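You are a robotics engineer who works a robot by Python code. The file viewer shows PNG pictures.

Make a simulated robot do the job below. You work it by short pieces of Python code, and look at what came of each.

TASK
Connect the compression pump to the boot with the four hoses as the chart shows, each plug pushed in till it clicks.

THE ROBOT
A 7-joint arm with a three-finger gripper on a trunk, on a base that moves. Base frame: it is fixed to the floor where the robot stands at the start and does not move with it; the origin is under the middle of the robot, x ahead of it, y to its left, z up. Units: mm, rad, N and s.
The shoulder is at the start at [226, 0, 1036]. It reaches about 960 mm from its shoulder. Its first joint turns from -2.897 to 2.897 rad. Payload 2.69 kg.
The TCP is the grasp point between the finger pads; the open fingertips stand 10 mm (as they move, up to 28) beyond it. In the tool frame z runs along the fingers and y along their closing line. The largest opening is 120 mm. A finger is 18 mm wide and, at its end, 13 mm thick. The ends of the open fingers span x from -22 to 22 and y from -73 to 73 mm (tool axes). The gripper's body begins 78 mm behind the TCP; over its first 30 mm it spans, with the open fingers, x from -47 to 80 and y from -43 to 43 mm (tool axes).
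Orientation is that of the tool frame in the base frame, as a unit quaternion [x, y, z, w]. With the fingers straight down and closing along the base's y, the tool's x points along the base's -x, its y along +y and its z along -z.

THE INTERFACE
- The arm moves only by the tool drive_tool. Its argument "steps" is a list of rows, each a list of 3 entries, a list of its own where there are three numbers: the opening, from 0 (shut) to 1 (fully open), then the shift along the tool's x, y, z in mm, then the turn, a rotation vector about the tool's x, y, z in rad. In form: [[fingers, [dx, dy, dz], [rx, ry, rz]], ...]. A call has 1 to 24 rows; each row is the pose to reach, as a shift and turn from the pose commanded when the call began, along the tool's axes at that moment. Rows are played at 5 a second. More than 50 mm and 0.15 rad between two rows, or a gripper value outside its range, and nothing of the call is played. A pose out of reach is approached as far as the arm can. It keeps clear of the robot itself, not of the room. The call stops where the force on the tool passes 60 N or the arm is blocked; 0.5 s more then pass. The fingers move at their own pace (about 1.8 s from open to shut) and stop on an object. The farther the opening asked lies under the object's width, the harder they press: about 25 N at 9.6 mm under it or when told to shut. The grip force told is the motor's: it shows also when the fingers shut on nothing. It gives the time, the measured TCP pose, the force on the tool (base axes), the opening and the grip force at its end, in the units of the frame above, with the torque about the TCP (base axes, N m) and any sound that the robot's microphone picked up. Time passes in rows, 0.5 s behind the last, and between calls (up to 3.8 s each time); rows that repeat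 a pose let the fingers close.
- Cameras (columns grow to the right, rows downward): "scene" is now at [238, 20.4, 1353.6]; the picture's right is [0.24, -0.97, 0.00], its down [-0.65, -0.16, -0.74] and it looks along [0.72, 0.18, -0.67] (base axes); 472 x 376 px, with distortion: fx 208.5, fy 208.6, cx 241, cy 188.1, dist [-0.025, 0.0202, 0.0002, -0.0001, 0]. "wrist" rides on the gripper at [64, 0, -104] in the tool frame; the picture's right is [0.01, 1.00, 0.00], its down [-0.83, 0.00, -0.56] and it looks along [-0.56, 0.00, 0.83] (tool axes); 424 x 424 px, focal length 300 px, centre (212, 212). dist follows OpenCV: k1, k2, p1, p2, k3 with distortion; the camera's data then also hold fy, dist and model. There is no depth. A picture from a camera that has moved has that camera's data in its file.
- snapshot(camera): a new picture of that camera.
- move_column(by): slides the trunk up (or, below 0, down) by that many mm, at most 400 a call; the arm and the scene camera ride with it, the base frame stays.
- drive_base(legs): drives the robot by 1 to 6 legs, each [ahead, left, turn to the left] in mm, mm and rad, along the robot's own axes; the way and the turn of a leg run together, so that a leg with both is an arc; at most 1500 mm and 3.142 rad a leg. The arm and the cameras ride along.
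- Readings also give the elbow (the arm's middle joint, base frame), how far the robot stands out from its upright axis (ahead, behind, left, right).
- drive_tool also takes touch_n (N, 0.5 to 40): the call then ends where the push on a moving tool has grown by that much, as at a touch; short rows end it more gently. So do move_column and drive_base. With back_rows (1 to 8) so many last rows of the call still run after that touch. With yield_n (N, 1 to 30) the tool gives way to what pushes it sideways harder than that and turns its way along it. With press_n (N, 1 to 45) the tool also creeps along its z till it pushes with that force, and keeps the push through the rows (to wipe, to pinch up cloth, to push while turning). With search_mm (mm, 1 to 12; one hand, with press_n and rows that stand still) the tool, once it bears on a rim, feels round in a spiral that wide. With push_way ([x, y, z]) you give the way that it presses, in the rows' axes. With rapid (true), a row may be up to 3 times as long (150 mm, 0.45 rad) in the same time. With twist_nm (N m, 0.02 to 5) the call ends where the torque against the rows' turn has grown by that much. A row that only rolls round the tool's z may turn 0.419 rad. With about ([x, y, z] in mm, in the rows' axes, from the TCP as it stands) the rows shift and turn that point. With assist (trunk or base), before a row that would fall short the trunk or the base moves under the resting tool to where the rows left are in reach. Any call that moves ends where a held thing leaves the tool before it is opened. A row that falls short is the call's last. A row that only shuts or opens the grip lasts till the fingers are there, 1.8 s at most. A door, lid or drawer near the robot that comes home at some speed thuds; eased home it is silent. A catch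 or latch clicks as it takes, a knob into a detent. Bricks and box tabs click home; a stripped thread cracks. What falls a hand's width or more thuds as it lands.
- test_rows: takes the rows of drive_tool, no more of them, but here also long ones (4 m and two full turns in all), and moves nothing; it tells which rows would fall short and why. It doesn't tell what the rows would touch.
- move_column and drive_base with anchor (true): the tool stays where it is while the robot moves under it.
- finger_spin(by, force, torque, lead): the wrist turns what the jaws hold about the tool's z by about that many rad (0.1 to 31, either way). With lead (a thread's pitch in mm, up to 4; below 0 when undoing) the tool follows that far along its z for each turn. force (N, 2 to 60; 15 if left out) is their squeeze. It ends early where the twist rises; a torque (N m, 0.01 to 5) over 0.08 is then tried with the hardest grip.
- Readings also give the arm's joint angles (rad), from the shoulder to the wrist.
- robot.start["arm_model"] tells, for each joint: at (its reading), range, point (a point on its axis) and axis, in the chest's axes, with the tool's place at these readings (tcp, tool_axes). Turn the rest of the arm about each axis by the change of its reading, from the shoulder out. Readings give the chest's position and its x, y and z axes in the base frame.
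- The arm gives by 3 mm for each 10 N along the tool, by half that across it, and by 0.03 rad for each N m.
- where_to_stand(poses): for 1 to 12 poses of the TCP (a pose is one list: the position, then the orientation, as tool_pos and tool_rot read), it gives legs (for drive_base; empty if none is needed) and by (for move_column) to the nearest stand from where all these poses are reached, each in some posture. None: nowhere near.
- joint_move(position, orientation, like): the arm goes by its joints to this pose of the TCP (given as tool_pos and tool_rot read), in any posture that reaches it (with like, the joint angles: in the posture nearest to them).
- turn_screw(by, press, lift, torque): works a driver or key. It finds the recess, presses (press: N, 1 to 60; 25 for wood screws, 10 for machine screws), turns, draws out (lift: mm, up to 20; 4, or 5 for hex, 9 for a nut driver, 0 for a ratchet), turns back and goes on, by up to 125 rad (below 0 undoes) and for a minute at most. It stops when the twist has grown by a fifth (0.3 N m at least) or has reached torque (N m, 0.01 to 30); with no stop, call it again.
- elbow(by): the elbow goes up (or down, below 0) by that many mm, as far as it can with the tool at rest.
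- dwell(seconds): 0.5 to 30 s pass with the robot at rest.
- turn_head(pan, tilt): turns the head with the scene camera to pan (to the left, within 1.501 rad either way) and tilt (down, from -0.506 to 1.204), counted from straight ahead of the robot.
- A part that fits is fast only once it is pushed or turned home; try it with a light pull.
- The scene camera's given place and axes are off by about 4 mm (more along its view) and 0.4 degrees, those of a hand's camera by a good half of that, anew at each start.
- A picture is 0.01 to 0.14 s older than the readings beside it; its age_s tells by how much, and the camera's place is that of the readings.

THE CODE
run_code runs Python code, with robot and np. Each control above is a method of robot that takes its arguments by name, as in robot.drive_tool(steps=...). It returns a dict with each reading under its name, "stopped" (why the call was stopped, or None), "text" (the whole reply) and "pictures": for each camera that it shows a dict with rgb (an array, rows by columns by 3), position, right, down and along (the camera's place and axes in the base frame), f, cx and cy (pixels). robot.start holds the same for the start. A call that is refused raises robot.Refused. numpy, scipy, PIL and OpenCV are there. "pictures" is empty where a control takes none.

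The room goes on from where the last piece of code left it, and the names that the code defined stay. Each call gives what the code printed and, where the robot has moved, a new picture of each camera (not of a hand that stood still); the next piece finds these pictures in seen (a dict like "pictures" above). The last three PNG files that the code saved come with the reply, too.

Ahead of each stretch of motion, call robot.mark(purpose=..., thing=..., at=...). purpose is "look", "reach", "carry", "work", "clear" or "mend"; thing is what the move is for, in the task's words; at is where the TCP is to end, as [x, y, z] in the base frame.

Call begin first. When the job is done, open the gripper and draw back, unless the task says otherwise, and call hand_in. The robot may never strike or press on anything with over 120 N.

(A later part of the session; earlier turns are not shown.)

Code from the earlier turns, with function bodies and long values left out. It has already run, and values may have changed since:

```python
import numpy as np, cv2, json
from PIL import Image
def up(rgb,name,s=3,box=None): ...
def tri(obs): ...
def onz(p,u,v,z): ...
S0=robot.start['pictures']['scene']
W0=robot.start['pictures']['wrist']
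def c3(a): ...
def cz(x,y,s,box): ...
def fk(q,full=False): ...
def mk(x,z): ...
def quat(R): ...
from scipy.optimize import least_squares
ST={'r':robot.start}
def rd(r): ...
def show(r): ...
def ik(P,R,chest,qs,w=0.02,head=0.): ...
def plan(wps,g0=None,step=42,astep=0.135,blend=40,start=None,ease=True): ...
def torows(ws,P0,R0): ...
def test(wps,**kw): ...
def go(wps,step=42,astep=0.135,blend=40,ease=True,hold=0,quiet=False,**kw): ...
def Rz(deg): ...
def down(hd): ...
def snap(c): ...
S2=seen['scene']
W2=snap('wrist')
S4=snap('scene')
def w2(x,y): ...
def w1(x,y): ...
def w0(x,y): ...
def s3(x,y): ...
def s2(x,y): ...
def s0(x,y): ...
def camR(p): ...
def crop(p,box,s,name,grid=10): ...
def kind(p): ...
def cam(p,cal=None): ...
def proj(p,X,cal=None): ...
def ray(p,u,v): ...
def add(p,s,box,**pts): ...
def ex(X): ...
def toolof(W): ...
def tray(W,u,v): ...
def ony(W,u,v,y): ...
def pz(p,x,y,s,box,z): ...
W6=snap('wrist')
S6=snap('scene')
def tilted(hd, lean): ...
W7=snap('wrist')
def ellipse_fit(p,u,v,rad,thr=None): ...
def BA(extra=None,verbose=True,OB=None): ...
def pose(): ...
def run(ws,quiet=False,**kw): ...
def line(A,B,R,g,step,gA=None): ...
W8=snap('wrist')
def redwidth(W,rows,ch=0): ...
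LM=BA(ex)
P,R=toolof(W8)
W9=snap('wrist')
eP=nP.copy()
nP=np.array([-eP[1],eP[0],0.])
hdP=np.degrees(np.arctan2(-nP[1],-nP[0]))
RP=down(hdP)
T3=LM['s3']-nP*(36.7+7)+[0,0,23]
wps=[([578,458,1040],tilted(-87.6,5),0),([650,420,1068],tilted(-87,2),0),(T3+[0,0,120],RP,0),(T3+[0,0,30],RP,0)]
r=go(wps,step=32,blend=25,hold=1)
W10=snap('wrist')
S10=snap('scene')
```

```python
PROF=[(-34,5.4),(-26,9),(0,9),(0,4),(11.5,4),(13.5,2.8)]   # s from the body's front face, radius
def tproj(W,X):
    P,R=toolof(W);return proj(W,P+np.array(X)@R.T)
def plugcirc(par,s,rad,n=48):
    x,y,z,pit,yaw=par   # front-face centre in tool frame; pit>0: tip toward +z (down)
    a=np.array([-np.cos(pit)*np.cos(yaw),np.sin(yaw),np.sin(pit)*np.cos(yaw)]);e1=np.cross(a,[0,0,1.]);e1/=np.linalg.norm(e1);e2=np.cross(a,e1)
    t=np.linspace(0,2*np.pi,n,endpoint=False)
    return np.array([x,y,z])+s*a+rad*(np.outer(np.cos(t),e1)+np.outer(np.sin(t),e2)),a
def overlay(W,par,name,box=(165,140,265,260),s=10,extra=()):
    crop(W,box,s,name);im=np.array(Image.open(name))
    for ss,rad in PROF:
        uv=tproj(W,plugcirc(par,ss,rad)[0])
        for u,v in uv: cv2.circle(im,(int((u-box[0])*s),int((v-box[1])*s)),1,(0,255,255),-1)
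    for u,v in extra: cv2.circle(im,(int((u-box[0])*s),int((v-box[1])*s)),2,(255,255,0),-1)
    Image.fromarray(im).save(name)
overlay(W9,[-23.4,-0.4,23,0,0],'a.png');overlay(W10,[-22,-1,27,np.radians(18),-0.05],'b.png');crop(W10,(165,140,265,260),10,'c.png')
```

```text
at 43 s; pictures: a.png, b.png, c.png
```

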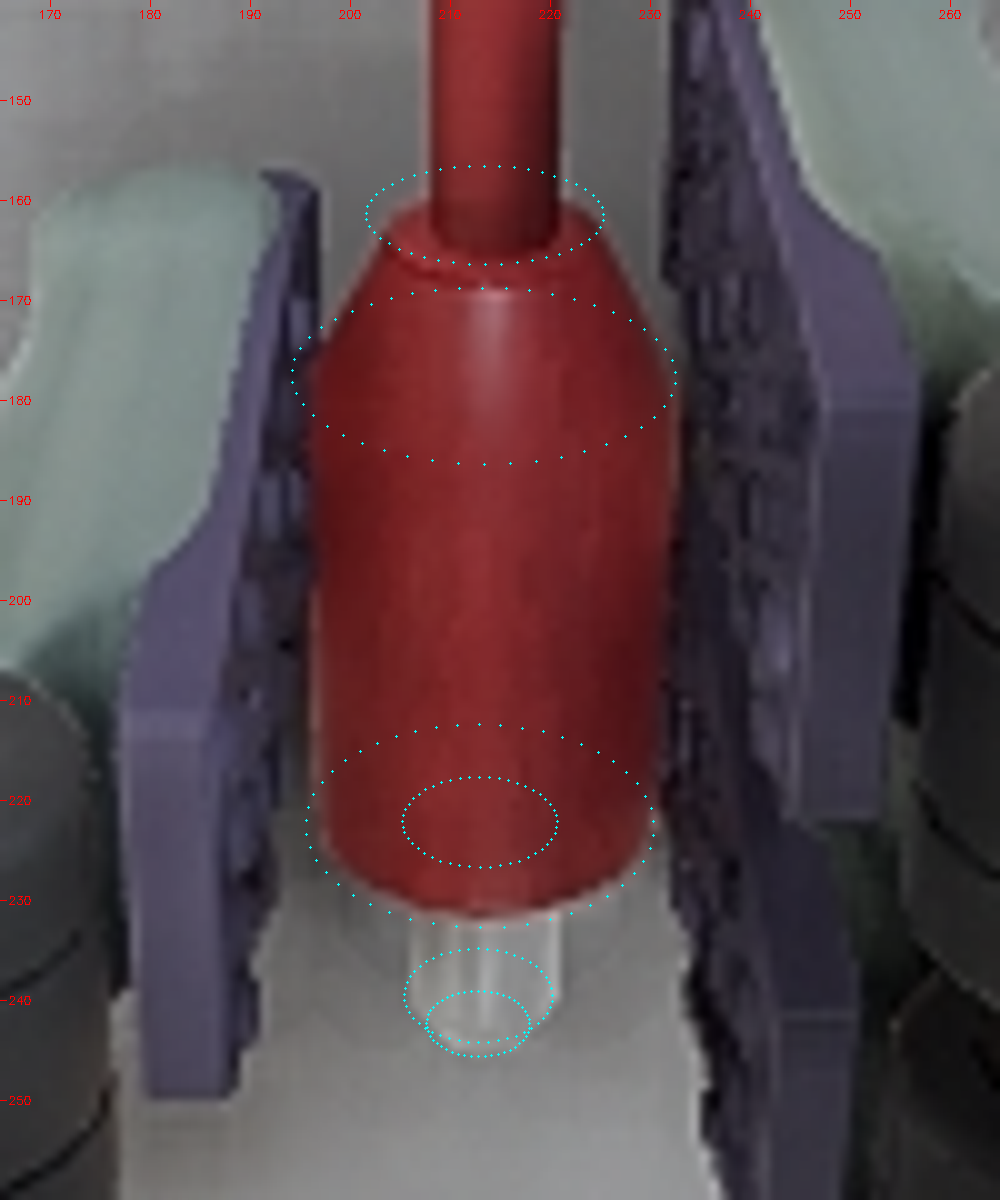

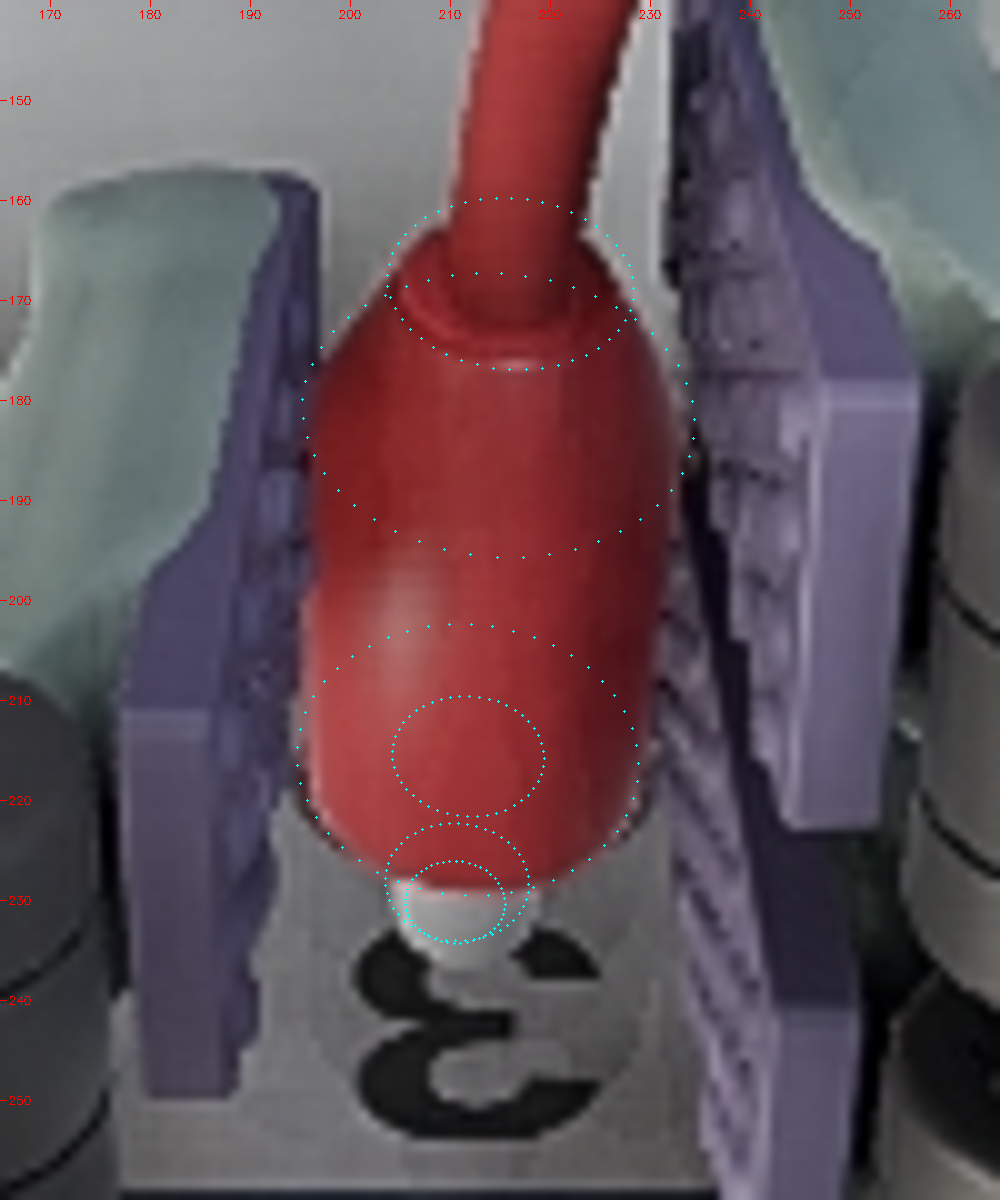

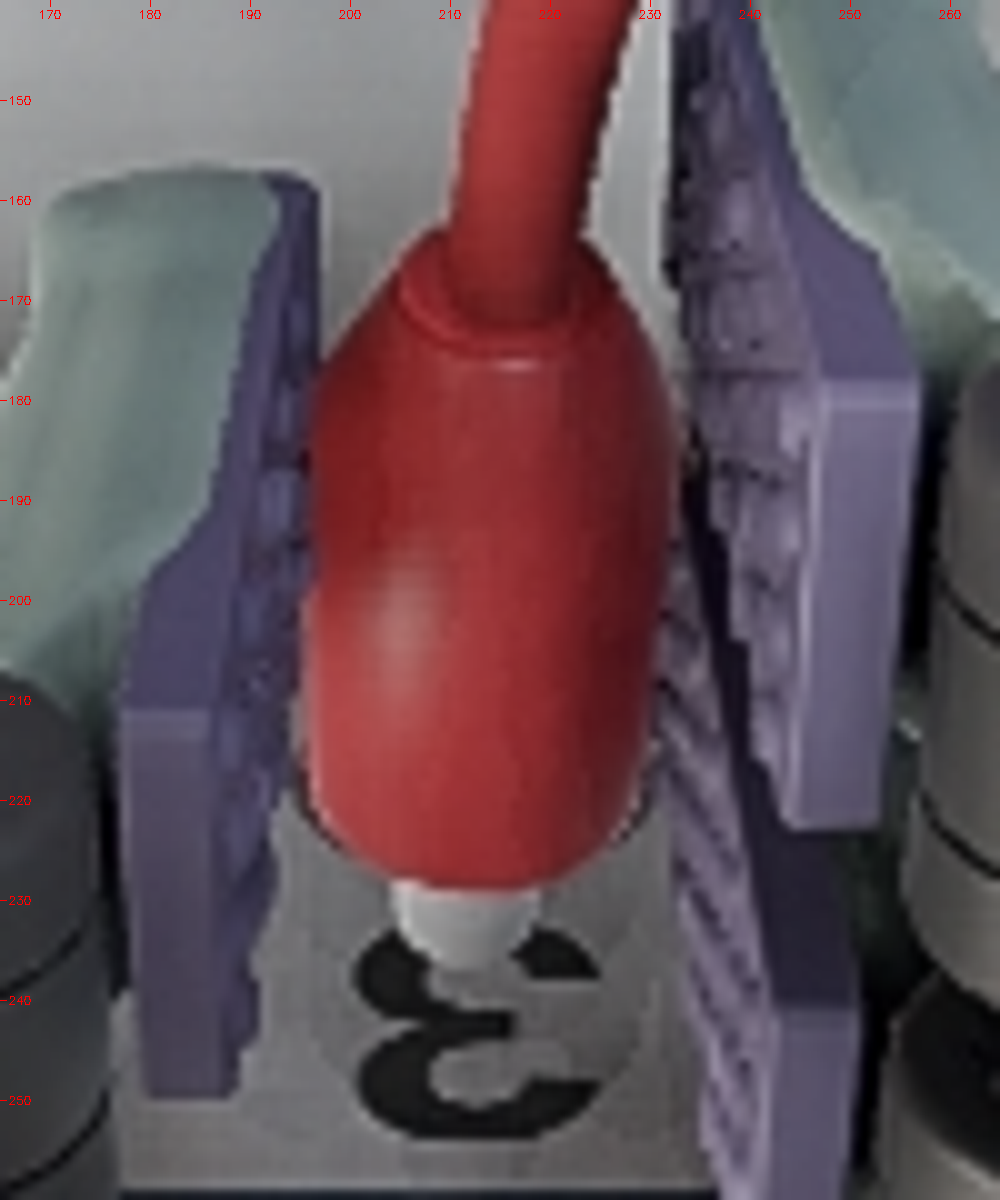

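```python
def onplane(p,u,v,X0,n):
    o,d=ray(p,u,v);return o+d*((X0-o)@n)/(d@n)
add(W10,3,(0,0),s1=(1152,652),bFT=(63,896),bFB=(140,777))
for W,pts in [(W10,[(300,554),(420,551),(1000,549),(1190,547)]),(W2,[(400,397),(980,391)]),(W6,[((1000/6+95)*3,(795/6+125)*3),((250/6+95)*3,(885/6+125)*3)])]:
    print([onplane(W,x/3,y/3,LM['s3'],nP).round(1) for x,y in pts])
print('s1 in W10',onplane(W10,1152/3,652/3,LM['s3'],nP).round(1),LM['s1'])
crop(W8,(100,80,324,330),5,'a.png')
crop(S10,(215,135,295,205),14,'b.png')
```

```text
[array([875.4, 392.6, 876.1]), array([844.9, 390.6, 874.5]), array([695.1, 380.8, 873.3]), array([645.6, 377.6, 872.2])]
[array([869.6, 392.2, 874.6]), array([657.1, 378.4, 872.4])]
[array([698.5, 381.1, 873.7]), array([862.7, 391.8, 872.4])]
s1 in W10 [678.3 379.8 920.6] [676.48864228 379.64977059 918.9196996 ]
at 43 s; pictures: a.png, b.png
```

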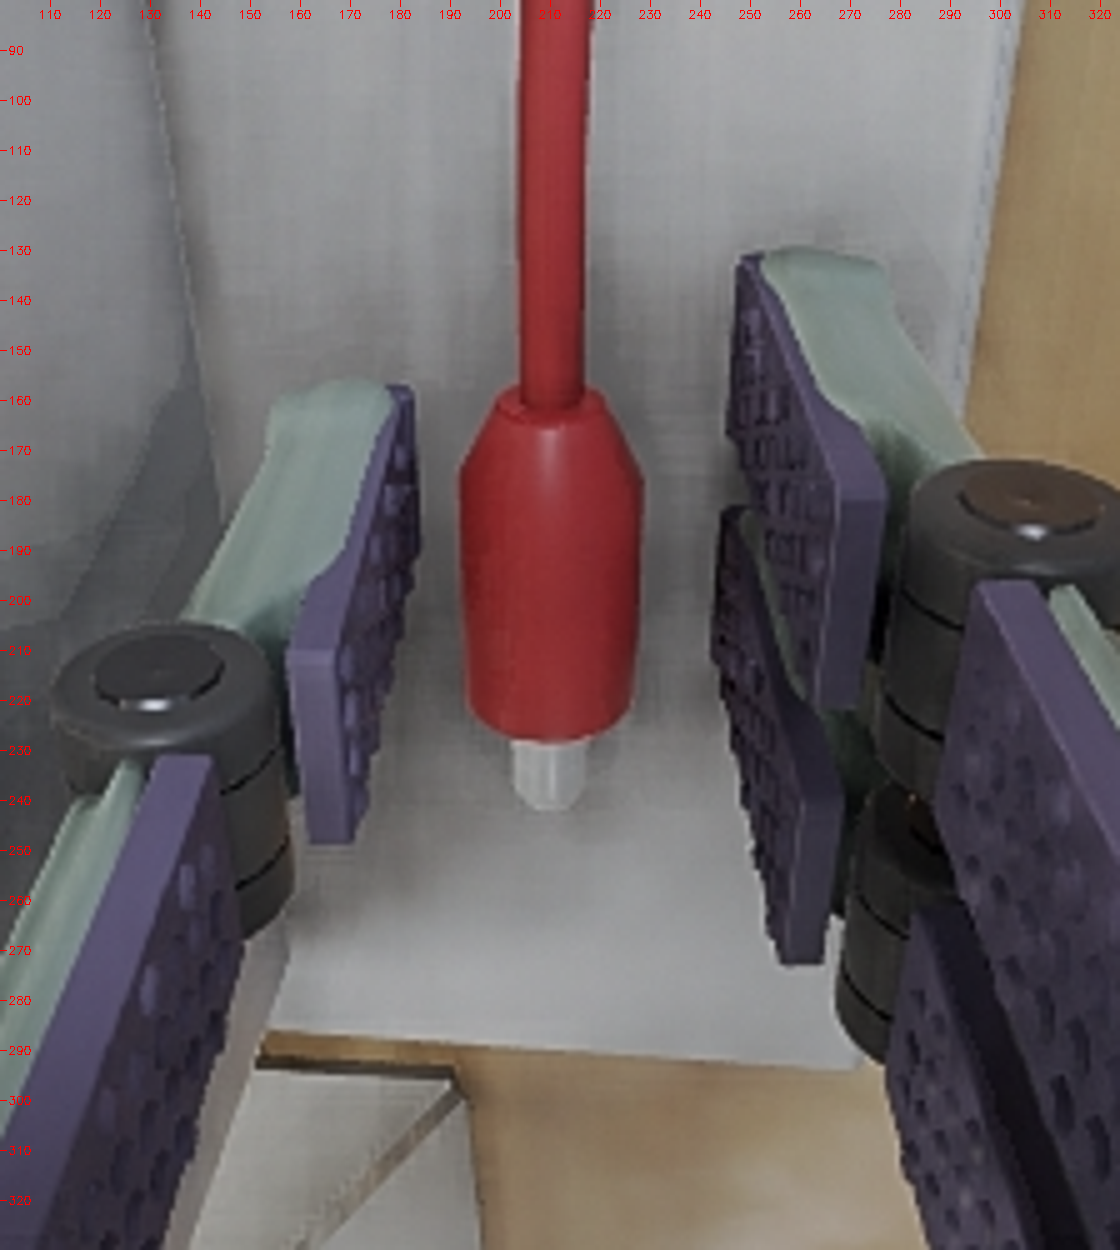

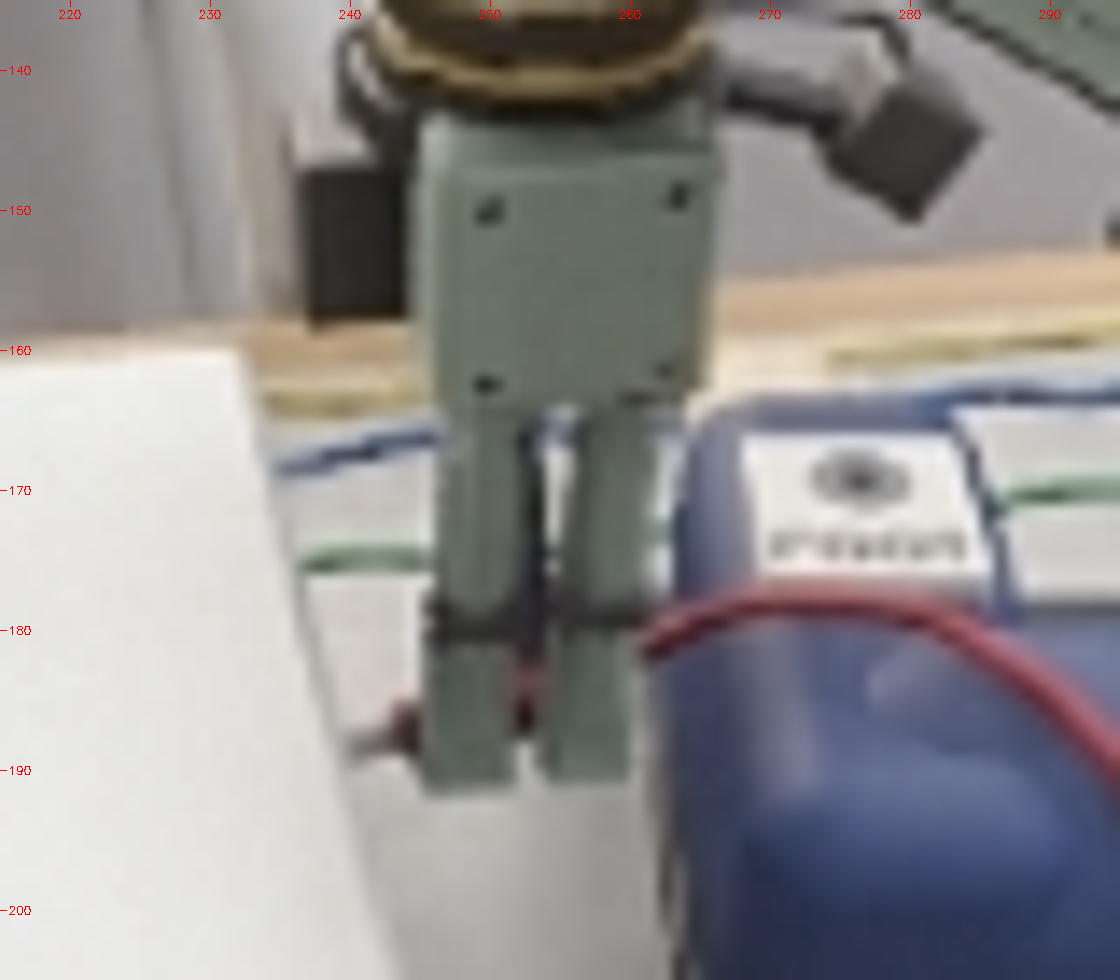

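```python
def redness(W):
    im=W['rgb'].astype(float);return (im[...,0]-im[...,1])/(im.sum(2)+30)
def spans(W,rows,thr=0.085,cols=(150,400)):
    d=redness(W);out=[]
    for v in rows:
        x=d[v,cols[0]:cols[1]];i=np.where(x>thr)[0]
        if len(i)<3: continue
        a,b=i.min(),i.max();pk=np.median(x[a+1:b]);h=pk/2
        i=np.where(x>h)[0];a,b=i.min(),i.max()
        out.append((v+.5,cols[0]+a+.5-(x[a]-h)/(x[a]-x[a-1]),cols[0]+b+.5+(x[b]-h)/(x[b]-x[b+1])))
    return np.array(out)
def hose3d(W,rows,dia):
    sp=spans(W,rows);c=(sp[:,1]+sp[:,2])/2;w=sp[:,2]-sp[:,1]
    from scipy.signal import savgol_filter as sg
    sl=sg(c,15,2,deriv=1);w=sg(w,21,2)/np.sqrt(1+sl**2);o,R=cam(W);P,Rt=toolof(W);out=[]
    for (v,_,_),u,ww in zip(sp,c,w):
        x=(u-212)/299.5;y=(v-212)/299.5;nx=1/np.sqrt(1+sl[len(out)]**2);ny=-sl[len(out)]*nx
        dep=dia*299.5/ww*np.sqrt(1+(x*nx+y*ny)**2);out.append(Rt.T@(o+R@np.array([x,y,1])*dep-P))
    return np.array(out)
h=hose3d(W9,range(0,157),6.3);print(h[::14].round(1))
h=hose3d(W10,range(0,160),6.3);print(h[::10].round(1))
```

```text
Traceback (most recent call last):
  File "code33", line 21, in <module>
    h=hose3d(W9,range(0,157),6.3);print(h[::14].round(1))
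  File "code33", line 14, in hose3d
    sp=spans(W,rows);c=(sp[:,1]+sp[:,2])/2;w=sp[:,2]-sp[:,1]
  File "code33", line 11, in spans
    out.append((v+.5,cols[0]+a+.5-(x[a]-h)/(x[a]-x[a-1]),cols[0]+b+.5+(x[b]-h)/(x[b]-x[b+1])))
                                                                                     ~^^^^^
IndexError: index 250 is out of bounds for axis 0 with size 250
at 43 s; pictures: none, as the robot has not moved
```

```python
def spans(W,rows,thr=0.16,cols=(150,345)):
    d=redness(W);out=[]
    for v in rows:
        x=d[v,cols[0]:cols[1]];i=np.where(x>thr)[0]
        if len(i)<3: continue
        a,b=i.min(),i.max();pk=np.median(x[a+1:b]);h=pk/2
        while x[a-1]>h:a-=1
        while x[b+1]>h:b+=1
        out.append((v+.5,cols[0]+a+.5-(x[a]-h)/(x[a]-x[a-1]),cols[0]+b+.5+(x[b]-h)/(x[b]-x[b+1])))
    return np.array(out)
h=hose3d(W9,range(0,157),6.3);print(h[::14].round(1))
h=hose3d(W10,range(0,160),6.3);print(h[::10].round(1))
```

```text
[[70.8 -0.6 39.9]
 [66.3 -0.3 39.8]
 [61.5  0.  39.8]
 [56.7  0.3 38. ]
 [51.6  0.6 37.9]
 [46.5  0.6 36. ]
 [40.4  0.6 38.7]
 [34.9  0.3 36.7]
 [29.   0.2 35.6]
 [22.7  0.2 35.1]
 [15.3  0.2 37.1]
 [ 8.5  0.2 35.8]]
[[ 69.6  23.9 -11.3]
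 [ 67.5  23.2  -9. ]
 [ 65.3  21.8  -8.7]
 [ 63.   20.3  -8.4]
 [ 60.7  18.6  -8.4]
 [ 58.2  17.   -8. ]
 [ 55.7  15.2  -8.2]
 [ 53.1  13.5  -8.1]
 [ 50.4  11.7  -8.3]
 [ 46.9  10.6  -4.9]
 [ 41.9   9.5   3.7]
 [ 37.8   7.7   6.4]
 [ 32.3   6.   12.8]
 [ 25.7   4.3  20.6]
 [ 18.6   3.1  28.1]
 [ 12.5   2.1  31.2]]
at 43 s; pictures: none, as the robot has not moved
```

```python
crop(S10,(392,185,472,265),12,'a.png');crop(S6,(392,185,472,265),12,'b.png')
W10b=snap('wrist');print(np.abs(W10b['rgb'][160:240,195:235].astype(int)-W10['rgb'][160:240,195:235]).mean())
print('fan stand foot',onz(S0,1020/3,905/3,0),onz(S2,885/3,845/3,0))
o,d=ray(S0,1265/3,518/3);print([ (o+d*t).round() for t in (600,700,800,900)])
o,d=ray(S0,1052/3,480/3);print([ (o+d*t).round() for t in (600,700,800,900)])
crop(S4,(372,60,472,200),8,'c.png')
```

```text
5.1446875
fan stand foot [ 846.6 -444.8    0. ] [ 859.6 -424.3    0. ]
[array([ 682., -273., 1079.]), array([ 756., -322., 1032.]), array([ 830., -371.,  986.]), array([ 904., -420.,  940.])]
[array([ 732., -141., 1056.]), array([ 815., -168., 1007.]), array([ 897., -195.,  957.]), array([ 979., -222.,  907.])]
at 43 s; pictures: a.png, b.png, c.png
```

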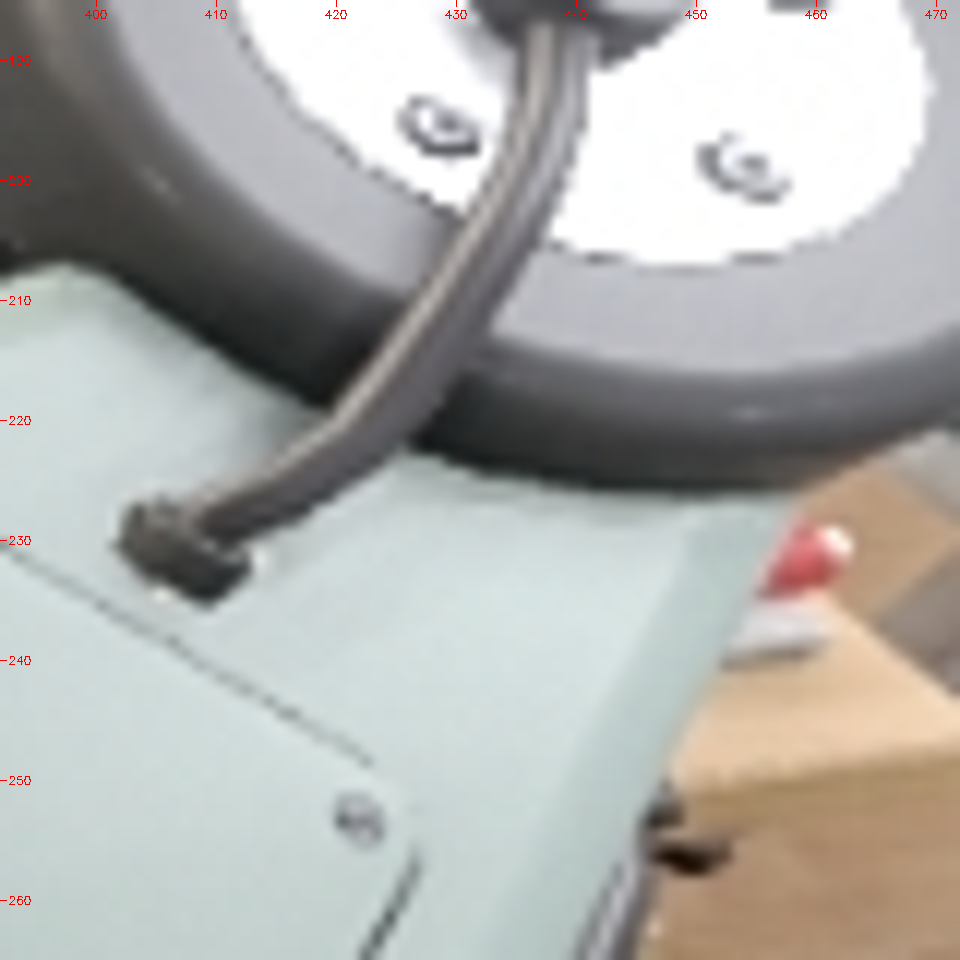

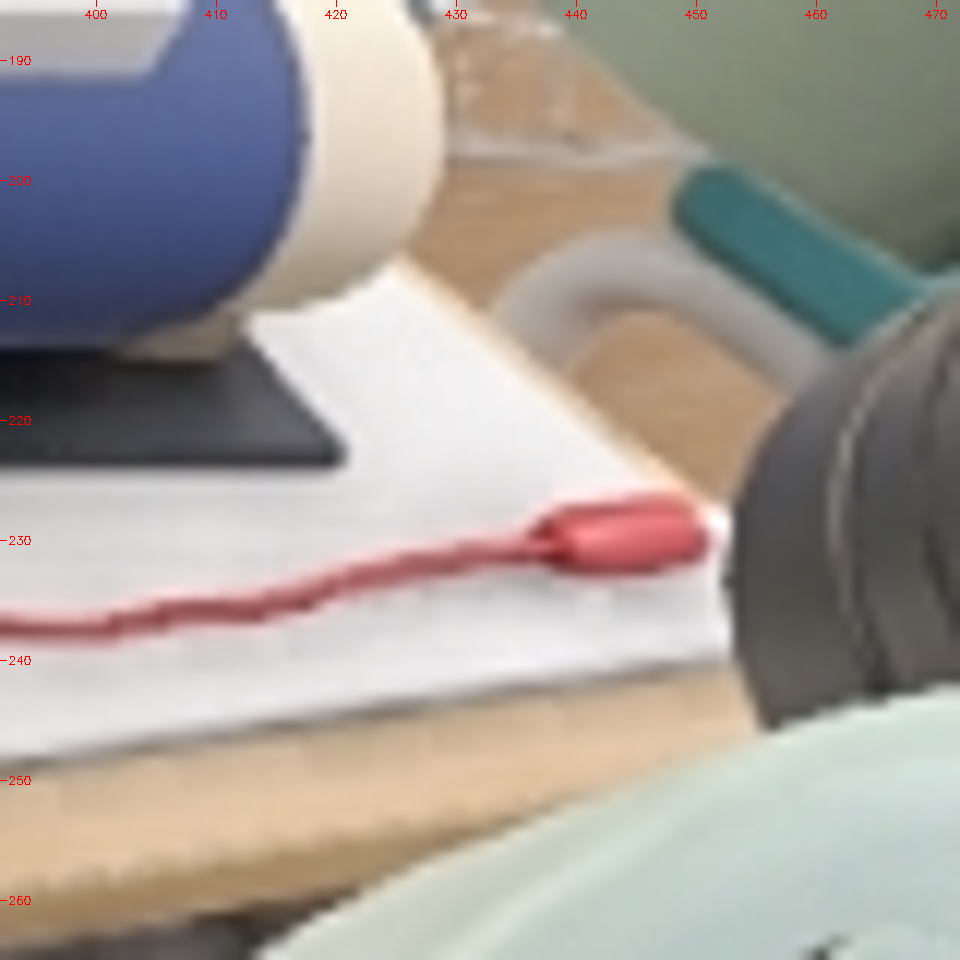

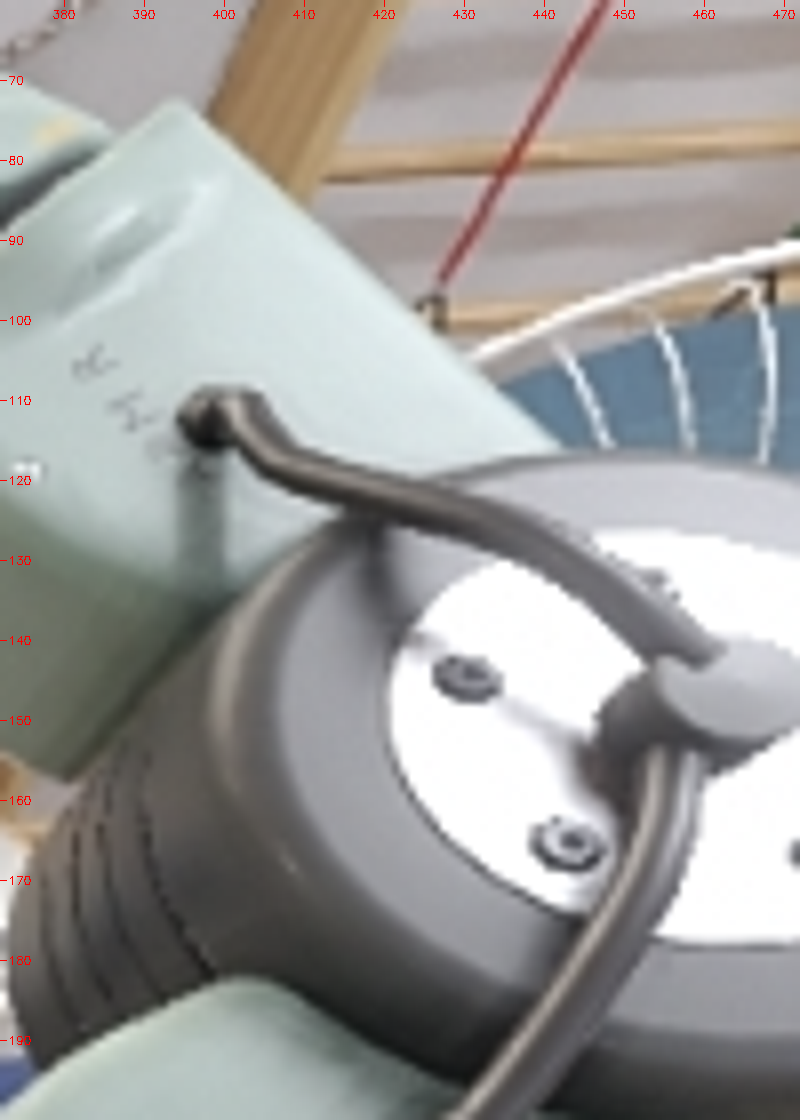

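```python
def rel(steps,**kw):
    r=rd(robot.drive_tool(steps=steps,**kw));ST['g']=steps[-1][0];show(r);return r
def lin(d,n,g=0.,rv=(0,0,0),hold=0):
    s=[[g,(np.array(d,float)*(i+1)/n).round(2).tolist(),(np.array(rv,float)*(i+1)/n).round(5).tolist()] for i in range(n)];return s+[s[-1]]*hold
r=rel(lin([-3,0,14],5,hold=2),touch_n=6)
W11=snap('wrist');up(W11['rgb'],'w.png',3);crop(W11,(165,140,265,270),9,'c.png');S11=snap('scene');crop(S11,(215,135,295,205),12,'b.png')
```

```text
{'stopped': None, 'time': 44.9, 'tool_pos': [789.8, 347.4, 959.0], 'tool_rot': [0.728, -0.686, 0.004, -0.001], 'contact_force': [0.3, 0.3, 1.3], 'torque': [-0.04, 0.01, -0.01], 'finger_gap': 18.1, 'grasp_force': 24.9, 'joint angles': [1.042, 1.873, -1.428, 1.679, -1.26, 1.672, 2.182], 'elbow': [488.2, 152.2, 1145.3]}
{'mean force': [0.03, 1.18, 1.33], "joints allow a turn about the tool's z of": [0.873, -5.236]}
at 45 s; pictures: scene, wrist, w.png, c.png, b.png
```

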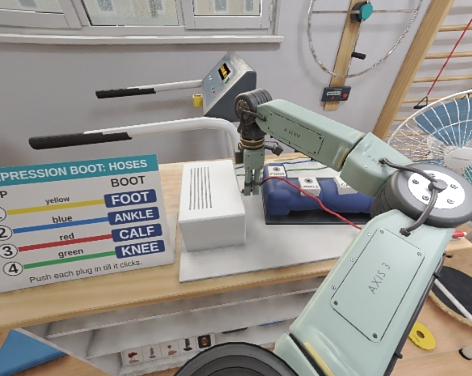

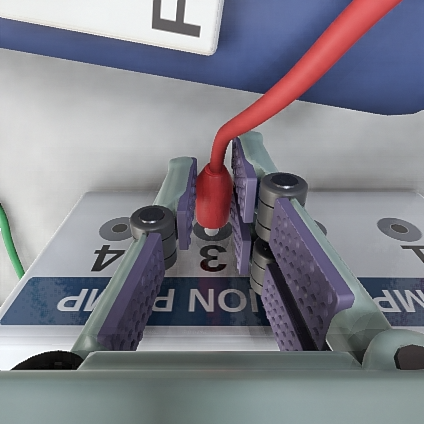

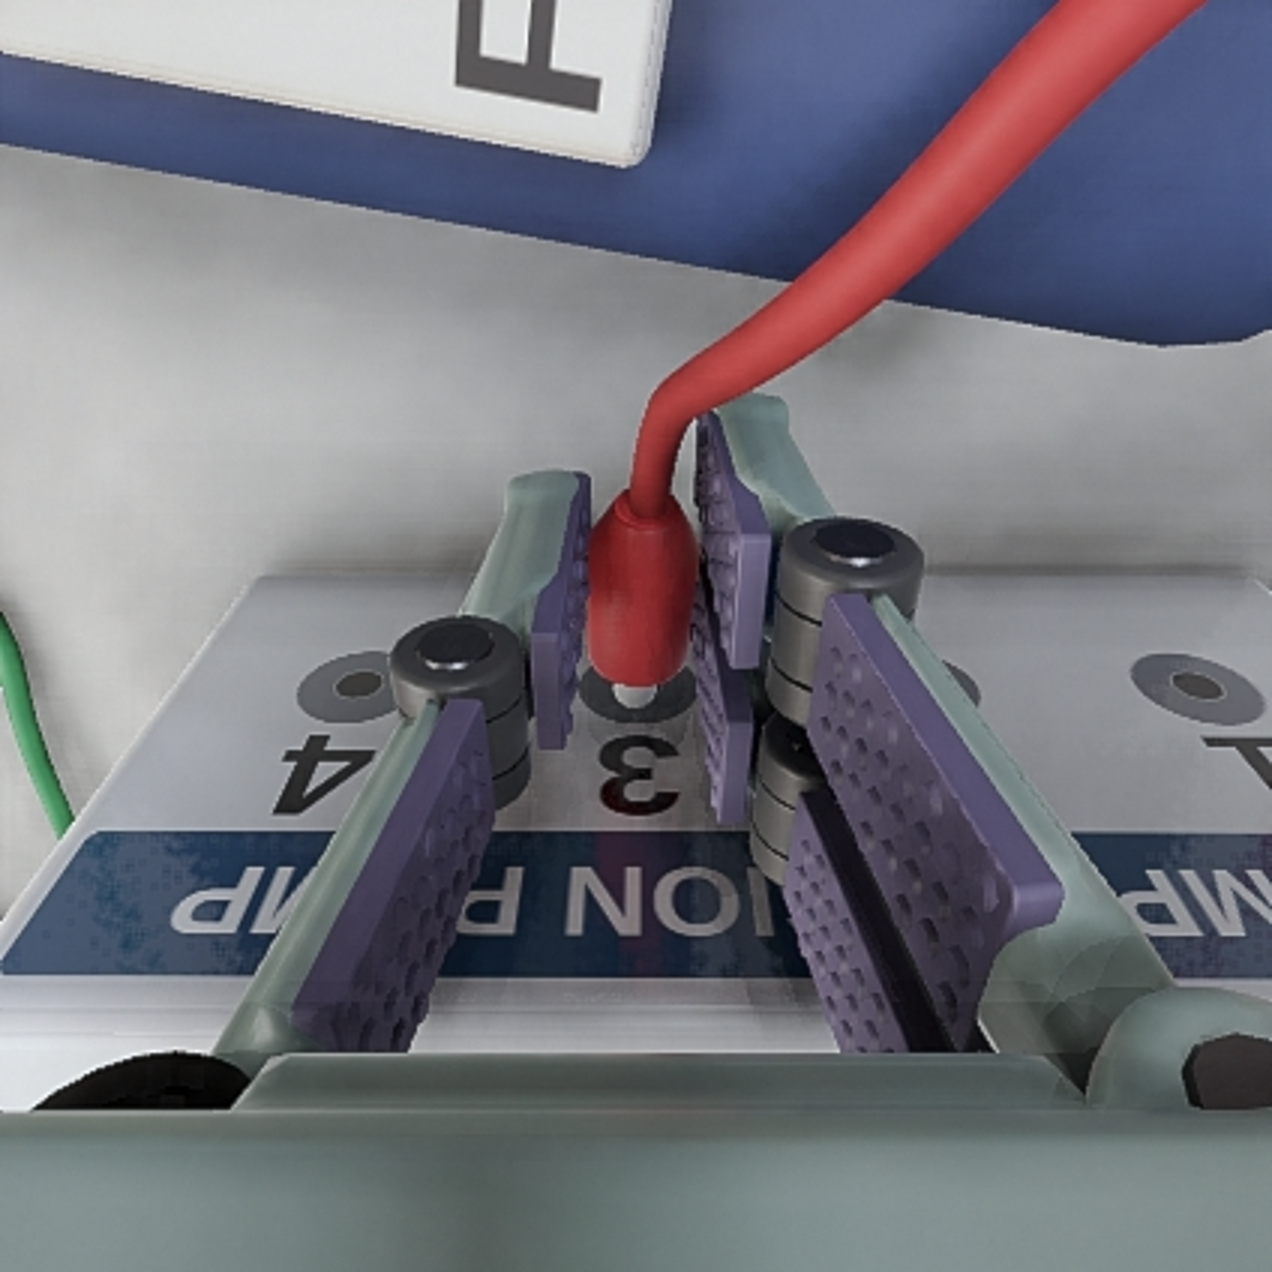

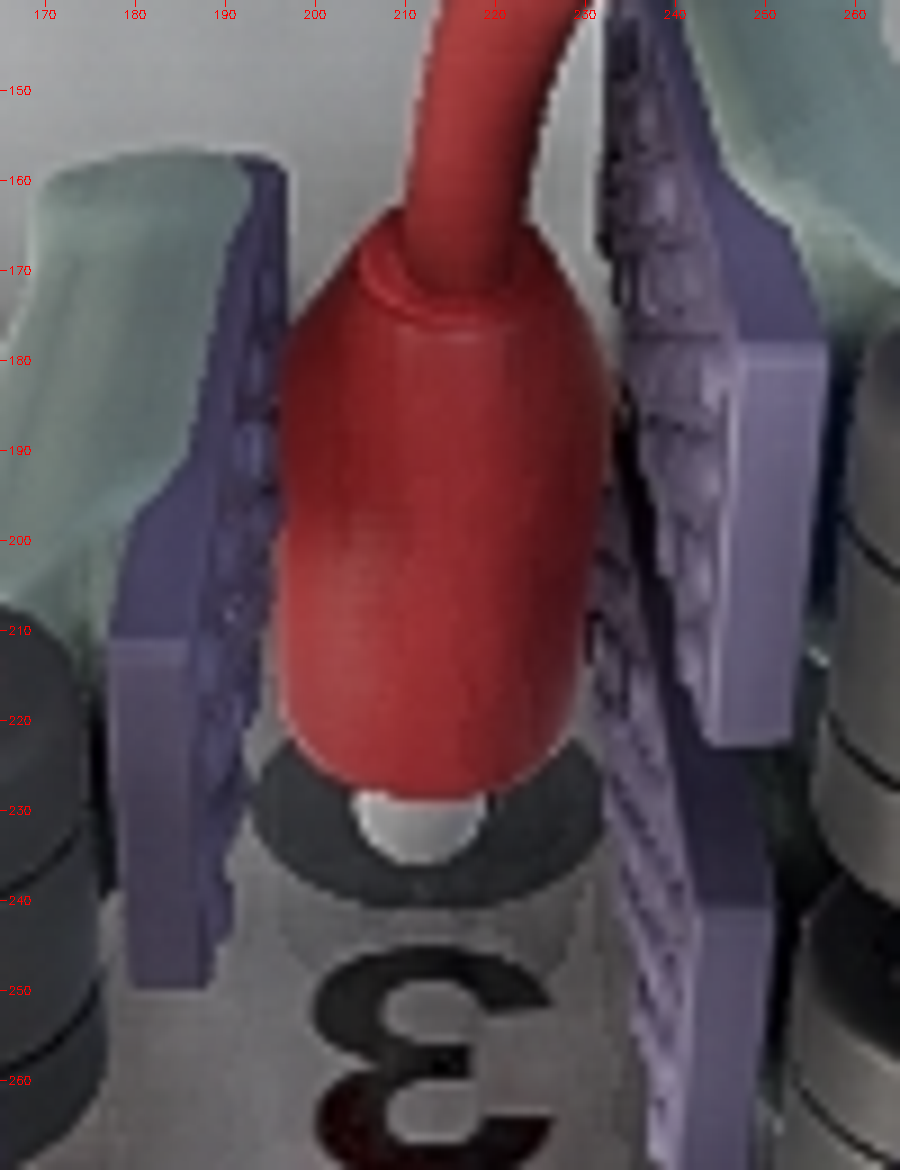

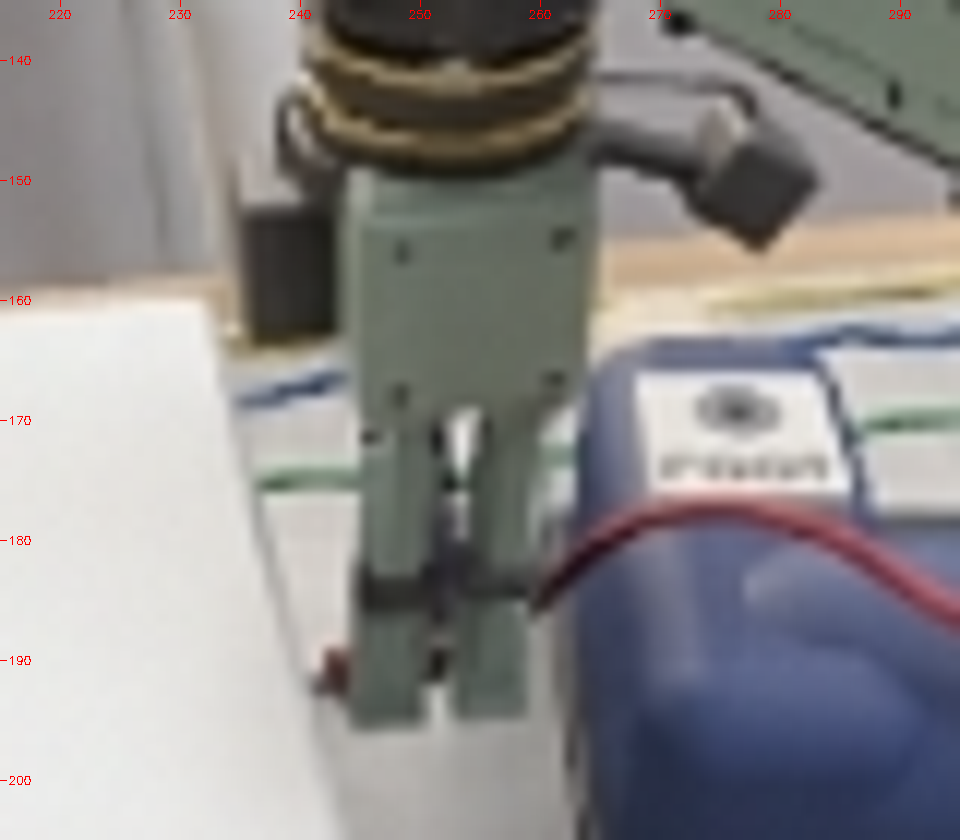

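```python
from scipy.spatial import ConvexHull
def chroma(W,col):
    im=W['rgb'].astype(float);R,G,B=im[...,0],im[...,1],im[...,2];s=im.sum(2)+30
    return {'red':(R-G)/s,'green':(G-(R+B)/2)/s,'blue':(B-R)/s,'yellow':((R+G)/2-B)/s}[col]
def edgepts(W,col,c,angs,rmax=50):
    """colour edge of the plug along rays from pixel c"""
    from scipy.ndimage import map_coordinates as mc, gaussian_filter as gf
    d=chroma(W,col);out=[]
    for a in np.radians(angs):
        t=np.arange(3,rmax,0.1);u=c[0]+t*np.sin(a);v=c[1]+t*np.cos(a);x=mc(d,[v-.5,u-.5],order=1)
        ins=np.median(x[:60]);k=np.argmax(x<ins*0.45)
        a_in=np.median(x[max(0,k-40):max(1,k-15)]);a_out=np.median(x[k+12:k+30]) if k+30<len(x) else 0
        k0=max(0,k-25);k=k0+np.argmax(x[k0:]<(a_in+a_out)/2);out.append((u[k],v[k]))
    return np.array(out)
def sdist(uv,pts):
    eq=ConvexHull(uv).equations;return (pts@eq[:,:2].T+eq[:,2]).max(1)
def circ(c,a,s,rad,n=72):
    e1=np.cross(a,[0.1,0.2,1.]);e1/=np.linalg.norm(e1);e2=np.cross(a,e1);t=np.linspace(0,2*np.pi,n,endpoint=False)
    return c+s*a+rad*(np.outer(np.cos(t),e1)+np.outer(np.sin(t),e2))
E7=edgepts(W7,'red',(206.7,160),list(range(-160,161,8)));E8=edgepts(W8,'red',(210.2,195),list(range(-160,161,8)));E0=edgepts(W0,'red',(257,204.3),list(range(-56,233,12)),rmax=20)
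def f(x):
    c=x[:3];a=np.array([np.cos(x[3]),np.sin(x[3]),0]);rb,L1,L2,rr=x[4:8];res=[]
    X=np.vstack([circ(c,a,0,rb),circ(c,a,-L1,rb),circ(c,a,-L2,rr)])
    for k,(W,E) in enumerate(((W7,E7),(W8,E8),(W0,E0))):
        res.append(sdist(proj(W,X+x[8+3*k:11+3*k]),E)/0.3)
    res.append(x[8:]/0.9);res.append([(c[2]-rb-869.5)/2.5])
    return np.concatenate(res)
s=least_squares(f,np.r_[LM['rFront'],1.61,8.8,25,33,5,np.zeros(9)],loss='soft_l1');print(s.x.round(2),np.std(s.fun).round(2))
P,R=toolof(W8);print('front in tool',R.T@(s.x[:3]+s.x[11:14]-P))
crop(W11,(90,205,160,255),14,'a.png');crop(W11,(360,205,424,255),14,'b.png')
```

```text
[595.41 485.05 876.89   1.62   8.76  24.81  33.36   4.75   0.14  -0.13
  -0.27  -0.69  -0.07  -0.43   0.46   0.2    0.59] 0.55
front in tool [-23.18359868  -1.91450468  26.12513881]
at 45 s; pictures: a.png, b.png
```

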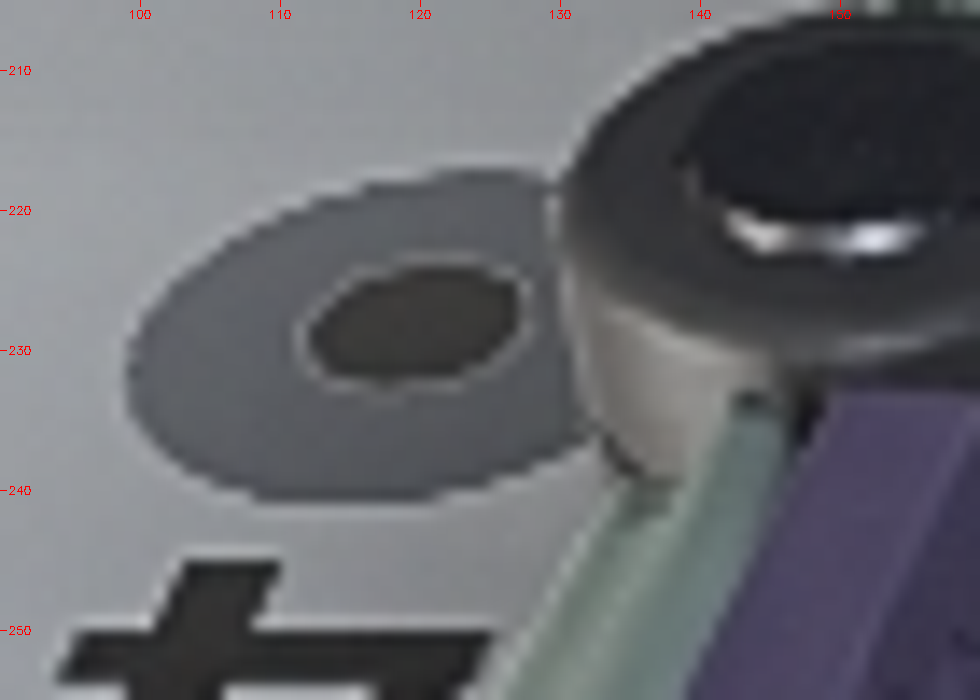

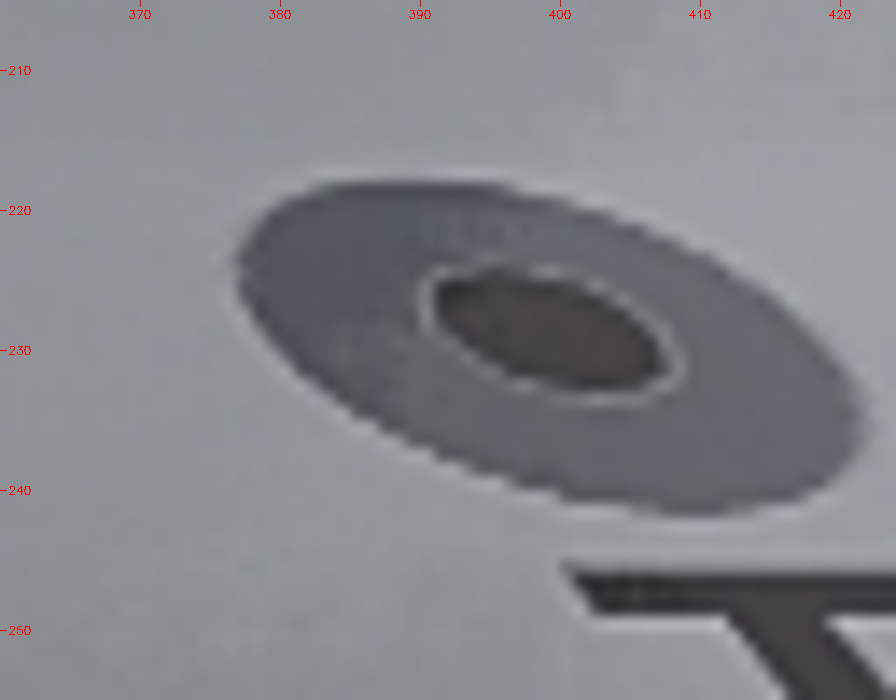

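```python
PL=dict(rb=9.,L1=25.5,L2=34.2,rr=4.85,rt=4.1,T1=11.3,T2=13.7,re=2.5)
def axis_of(pit,yaw): return np.array([-np.cos(pit)*np.cos(yaw),np.sin(yaw),np.sin(pit)*np.cos(yaw)])
def body(c,a): return np.vstack([circ(c,a,0,PL['rb']),circ(c,a,-PL['L1'],PL['rb']),circ(c,a,-PL['L2'],PL['rr'])])
def tipm(c,a): return np.vstack([circ(c,a,0,PL['rt']),circ(c,a,PL['T1'],PL['rt']),circ(c,a,PL['T2'],PL['re'])])
def lumedge(W,c,angs,r0,r1,sign=-1):
    from scipy.ndimage import map_coordinates as mc, gaussian_filter1d as g1
    d=W['rgb'].astype(float).mean(2);out=[]
    for a in np.radians(angs):
        t=np.arange(r0,r1,0.1);u=c[0]+t*np.sin(a);v=c[1]+t*np.cos(a);x=g1(mc(d,[v-.5,u-.5],order=3),4,order=1)
        k=np.argmax(sign*x if sign else np.abs(x));out.append((u[k],v[k]))
    return np.array(out)
def fitplug(W,E,T=None,rim=None,x0=(-23,0,27,0,0),name=None,box=(165,140,265,270),prior=None):
    P,R=toolof(W)
    pj=lambda X: proj(W,P+X@R.T)
    def f(x):
        c=x[:3];a=axis_of(x[3],x[4]);res=[sdist(pj(body(c,a)),E)/0.35]
        if T is not None: res.append(sdist(pj(tipm(c,a)),np.array(T,float))/0.35)
        if rim is not None: res.append(sdist(pj(circ(c,a,-PL['L2'],PL['rr'])),np.array(rim,float))/0.4)
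        if prior: res.append(prior(x))
        return np.concatenate(res)
    s=least_squares(f,np.array(x0,float),loss='soft_l1',x_scale=[1,1,1,.03,.03]);x=s.x;sd=np.sqrt(np.diag(np.linalg.inv(s.jac.T@s.jac)))
    c=x[:3];a=axis_of(x[3],x[4]);tip=c+PL['T2']*a
    print('front',c.round(1),'pitch',np.degrees(x[3]).round(1),'yaw',np.degrees(x[4]).round(1),'sd',sd[:3].round(1),np.degrees(sd[3:]).round(1),'tip',tip.round(1),pj(tip).round(1),'rms',np.std(s.fun).round(2))
    if name:
        sc=9;crop(W,box,sc,name);im=np.array(Image.open(name))
        for X in (body(c,a)[::2],tipm(c,a)[72::3]):
            for u,v in pj(X): cv2.circle(im,(int((u-box[0])*sc),int((v-box[1])*sc)),1,(0,255,255),-1)
        for u,v in np.vstack([E]+([T] if T is not None else [])+([rim] if rim is not None else [])): cv2.circle(im,(int((u-box[0])*sc),int((v-box[1])*sc)),2,(255,255,0),-1)
        Image.fromarray(im).save(name)
    return c,a
c8,a8=fitplug(W8,E8,name='a.png')
E9=edgepts(W9,'red',(214,197),list(range(-160,161,8)));c9,a9=fitplug(W9,E9,name='b.png')
E11=edgepts(W11,'red',(214,197),list(range(-164,157,8)));T11=lumedge(W11,(211.7,229.5),range(-70,71,20),3,10)
rim11=np.array([(358,268),(385,305),(450,325),(500,318)])/9+[165,140]
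c11,a11=fitplug(W11,E11,T11,x0=(-22,0,31,.26,0),name='c.png')
```

```text
front [-25.4  -1.9  29.7] pitch 1.9 yaw 0.1 sd [0.3 0.1 0.4] [1.7 0.3] tip [-39.1  -1.9  30.2] [210.1 237.2] rms 0.58
front [-25.5   0.1  28. ] pitch 6.0 yaw -0.0 sd [0.4 0.1 0.4] [1.6 0.3] tip [-39.1   0.1  29.4] [213.7 238.1] rms 1.14
front [-27.9  -0.7  34.3] pitch 12.2 yaw -2.0 sd [0.4 0.1 0.5] [0.5 0.2] tip [-41.3  -1.2  37.2] [211.4 232.8] rms 1.32
at 45 s; pictures: a.png, b.png, c.png
```

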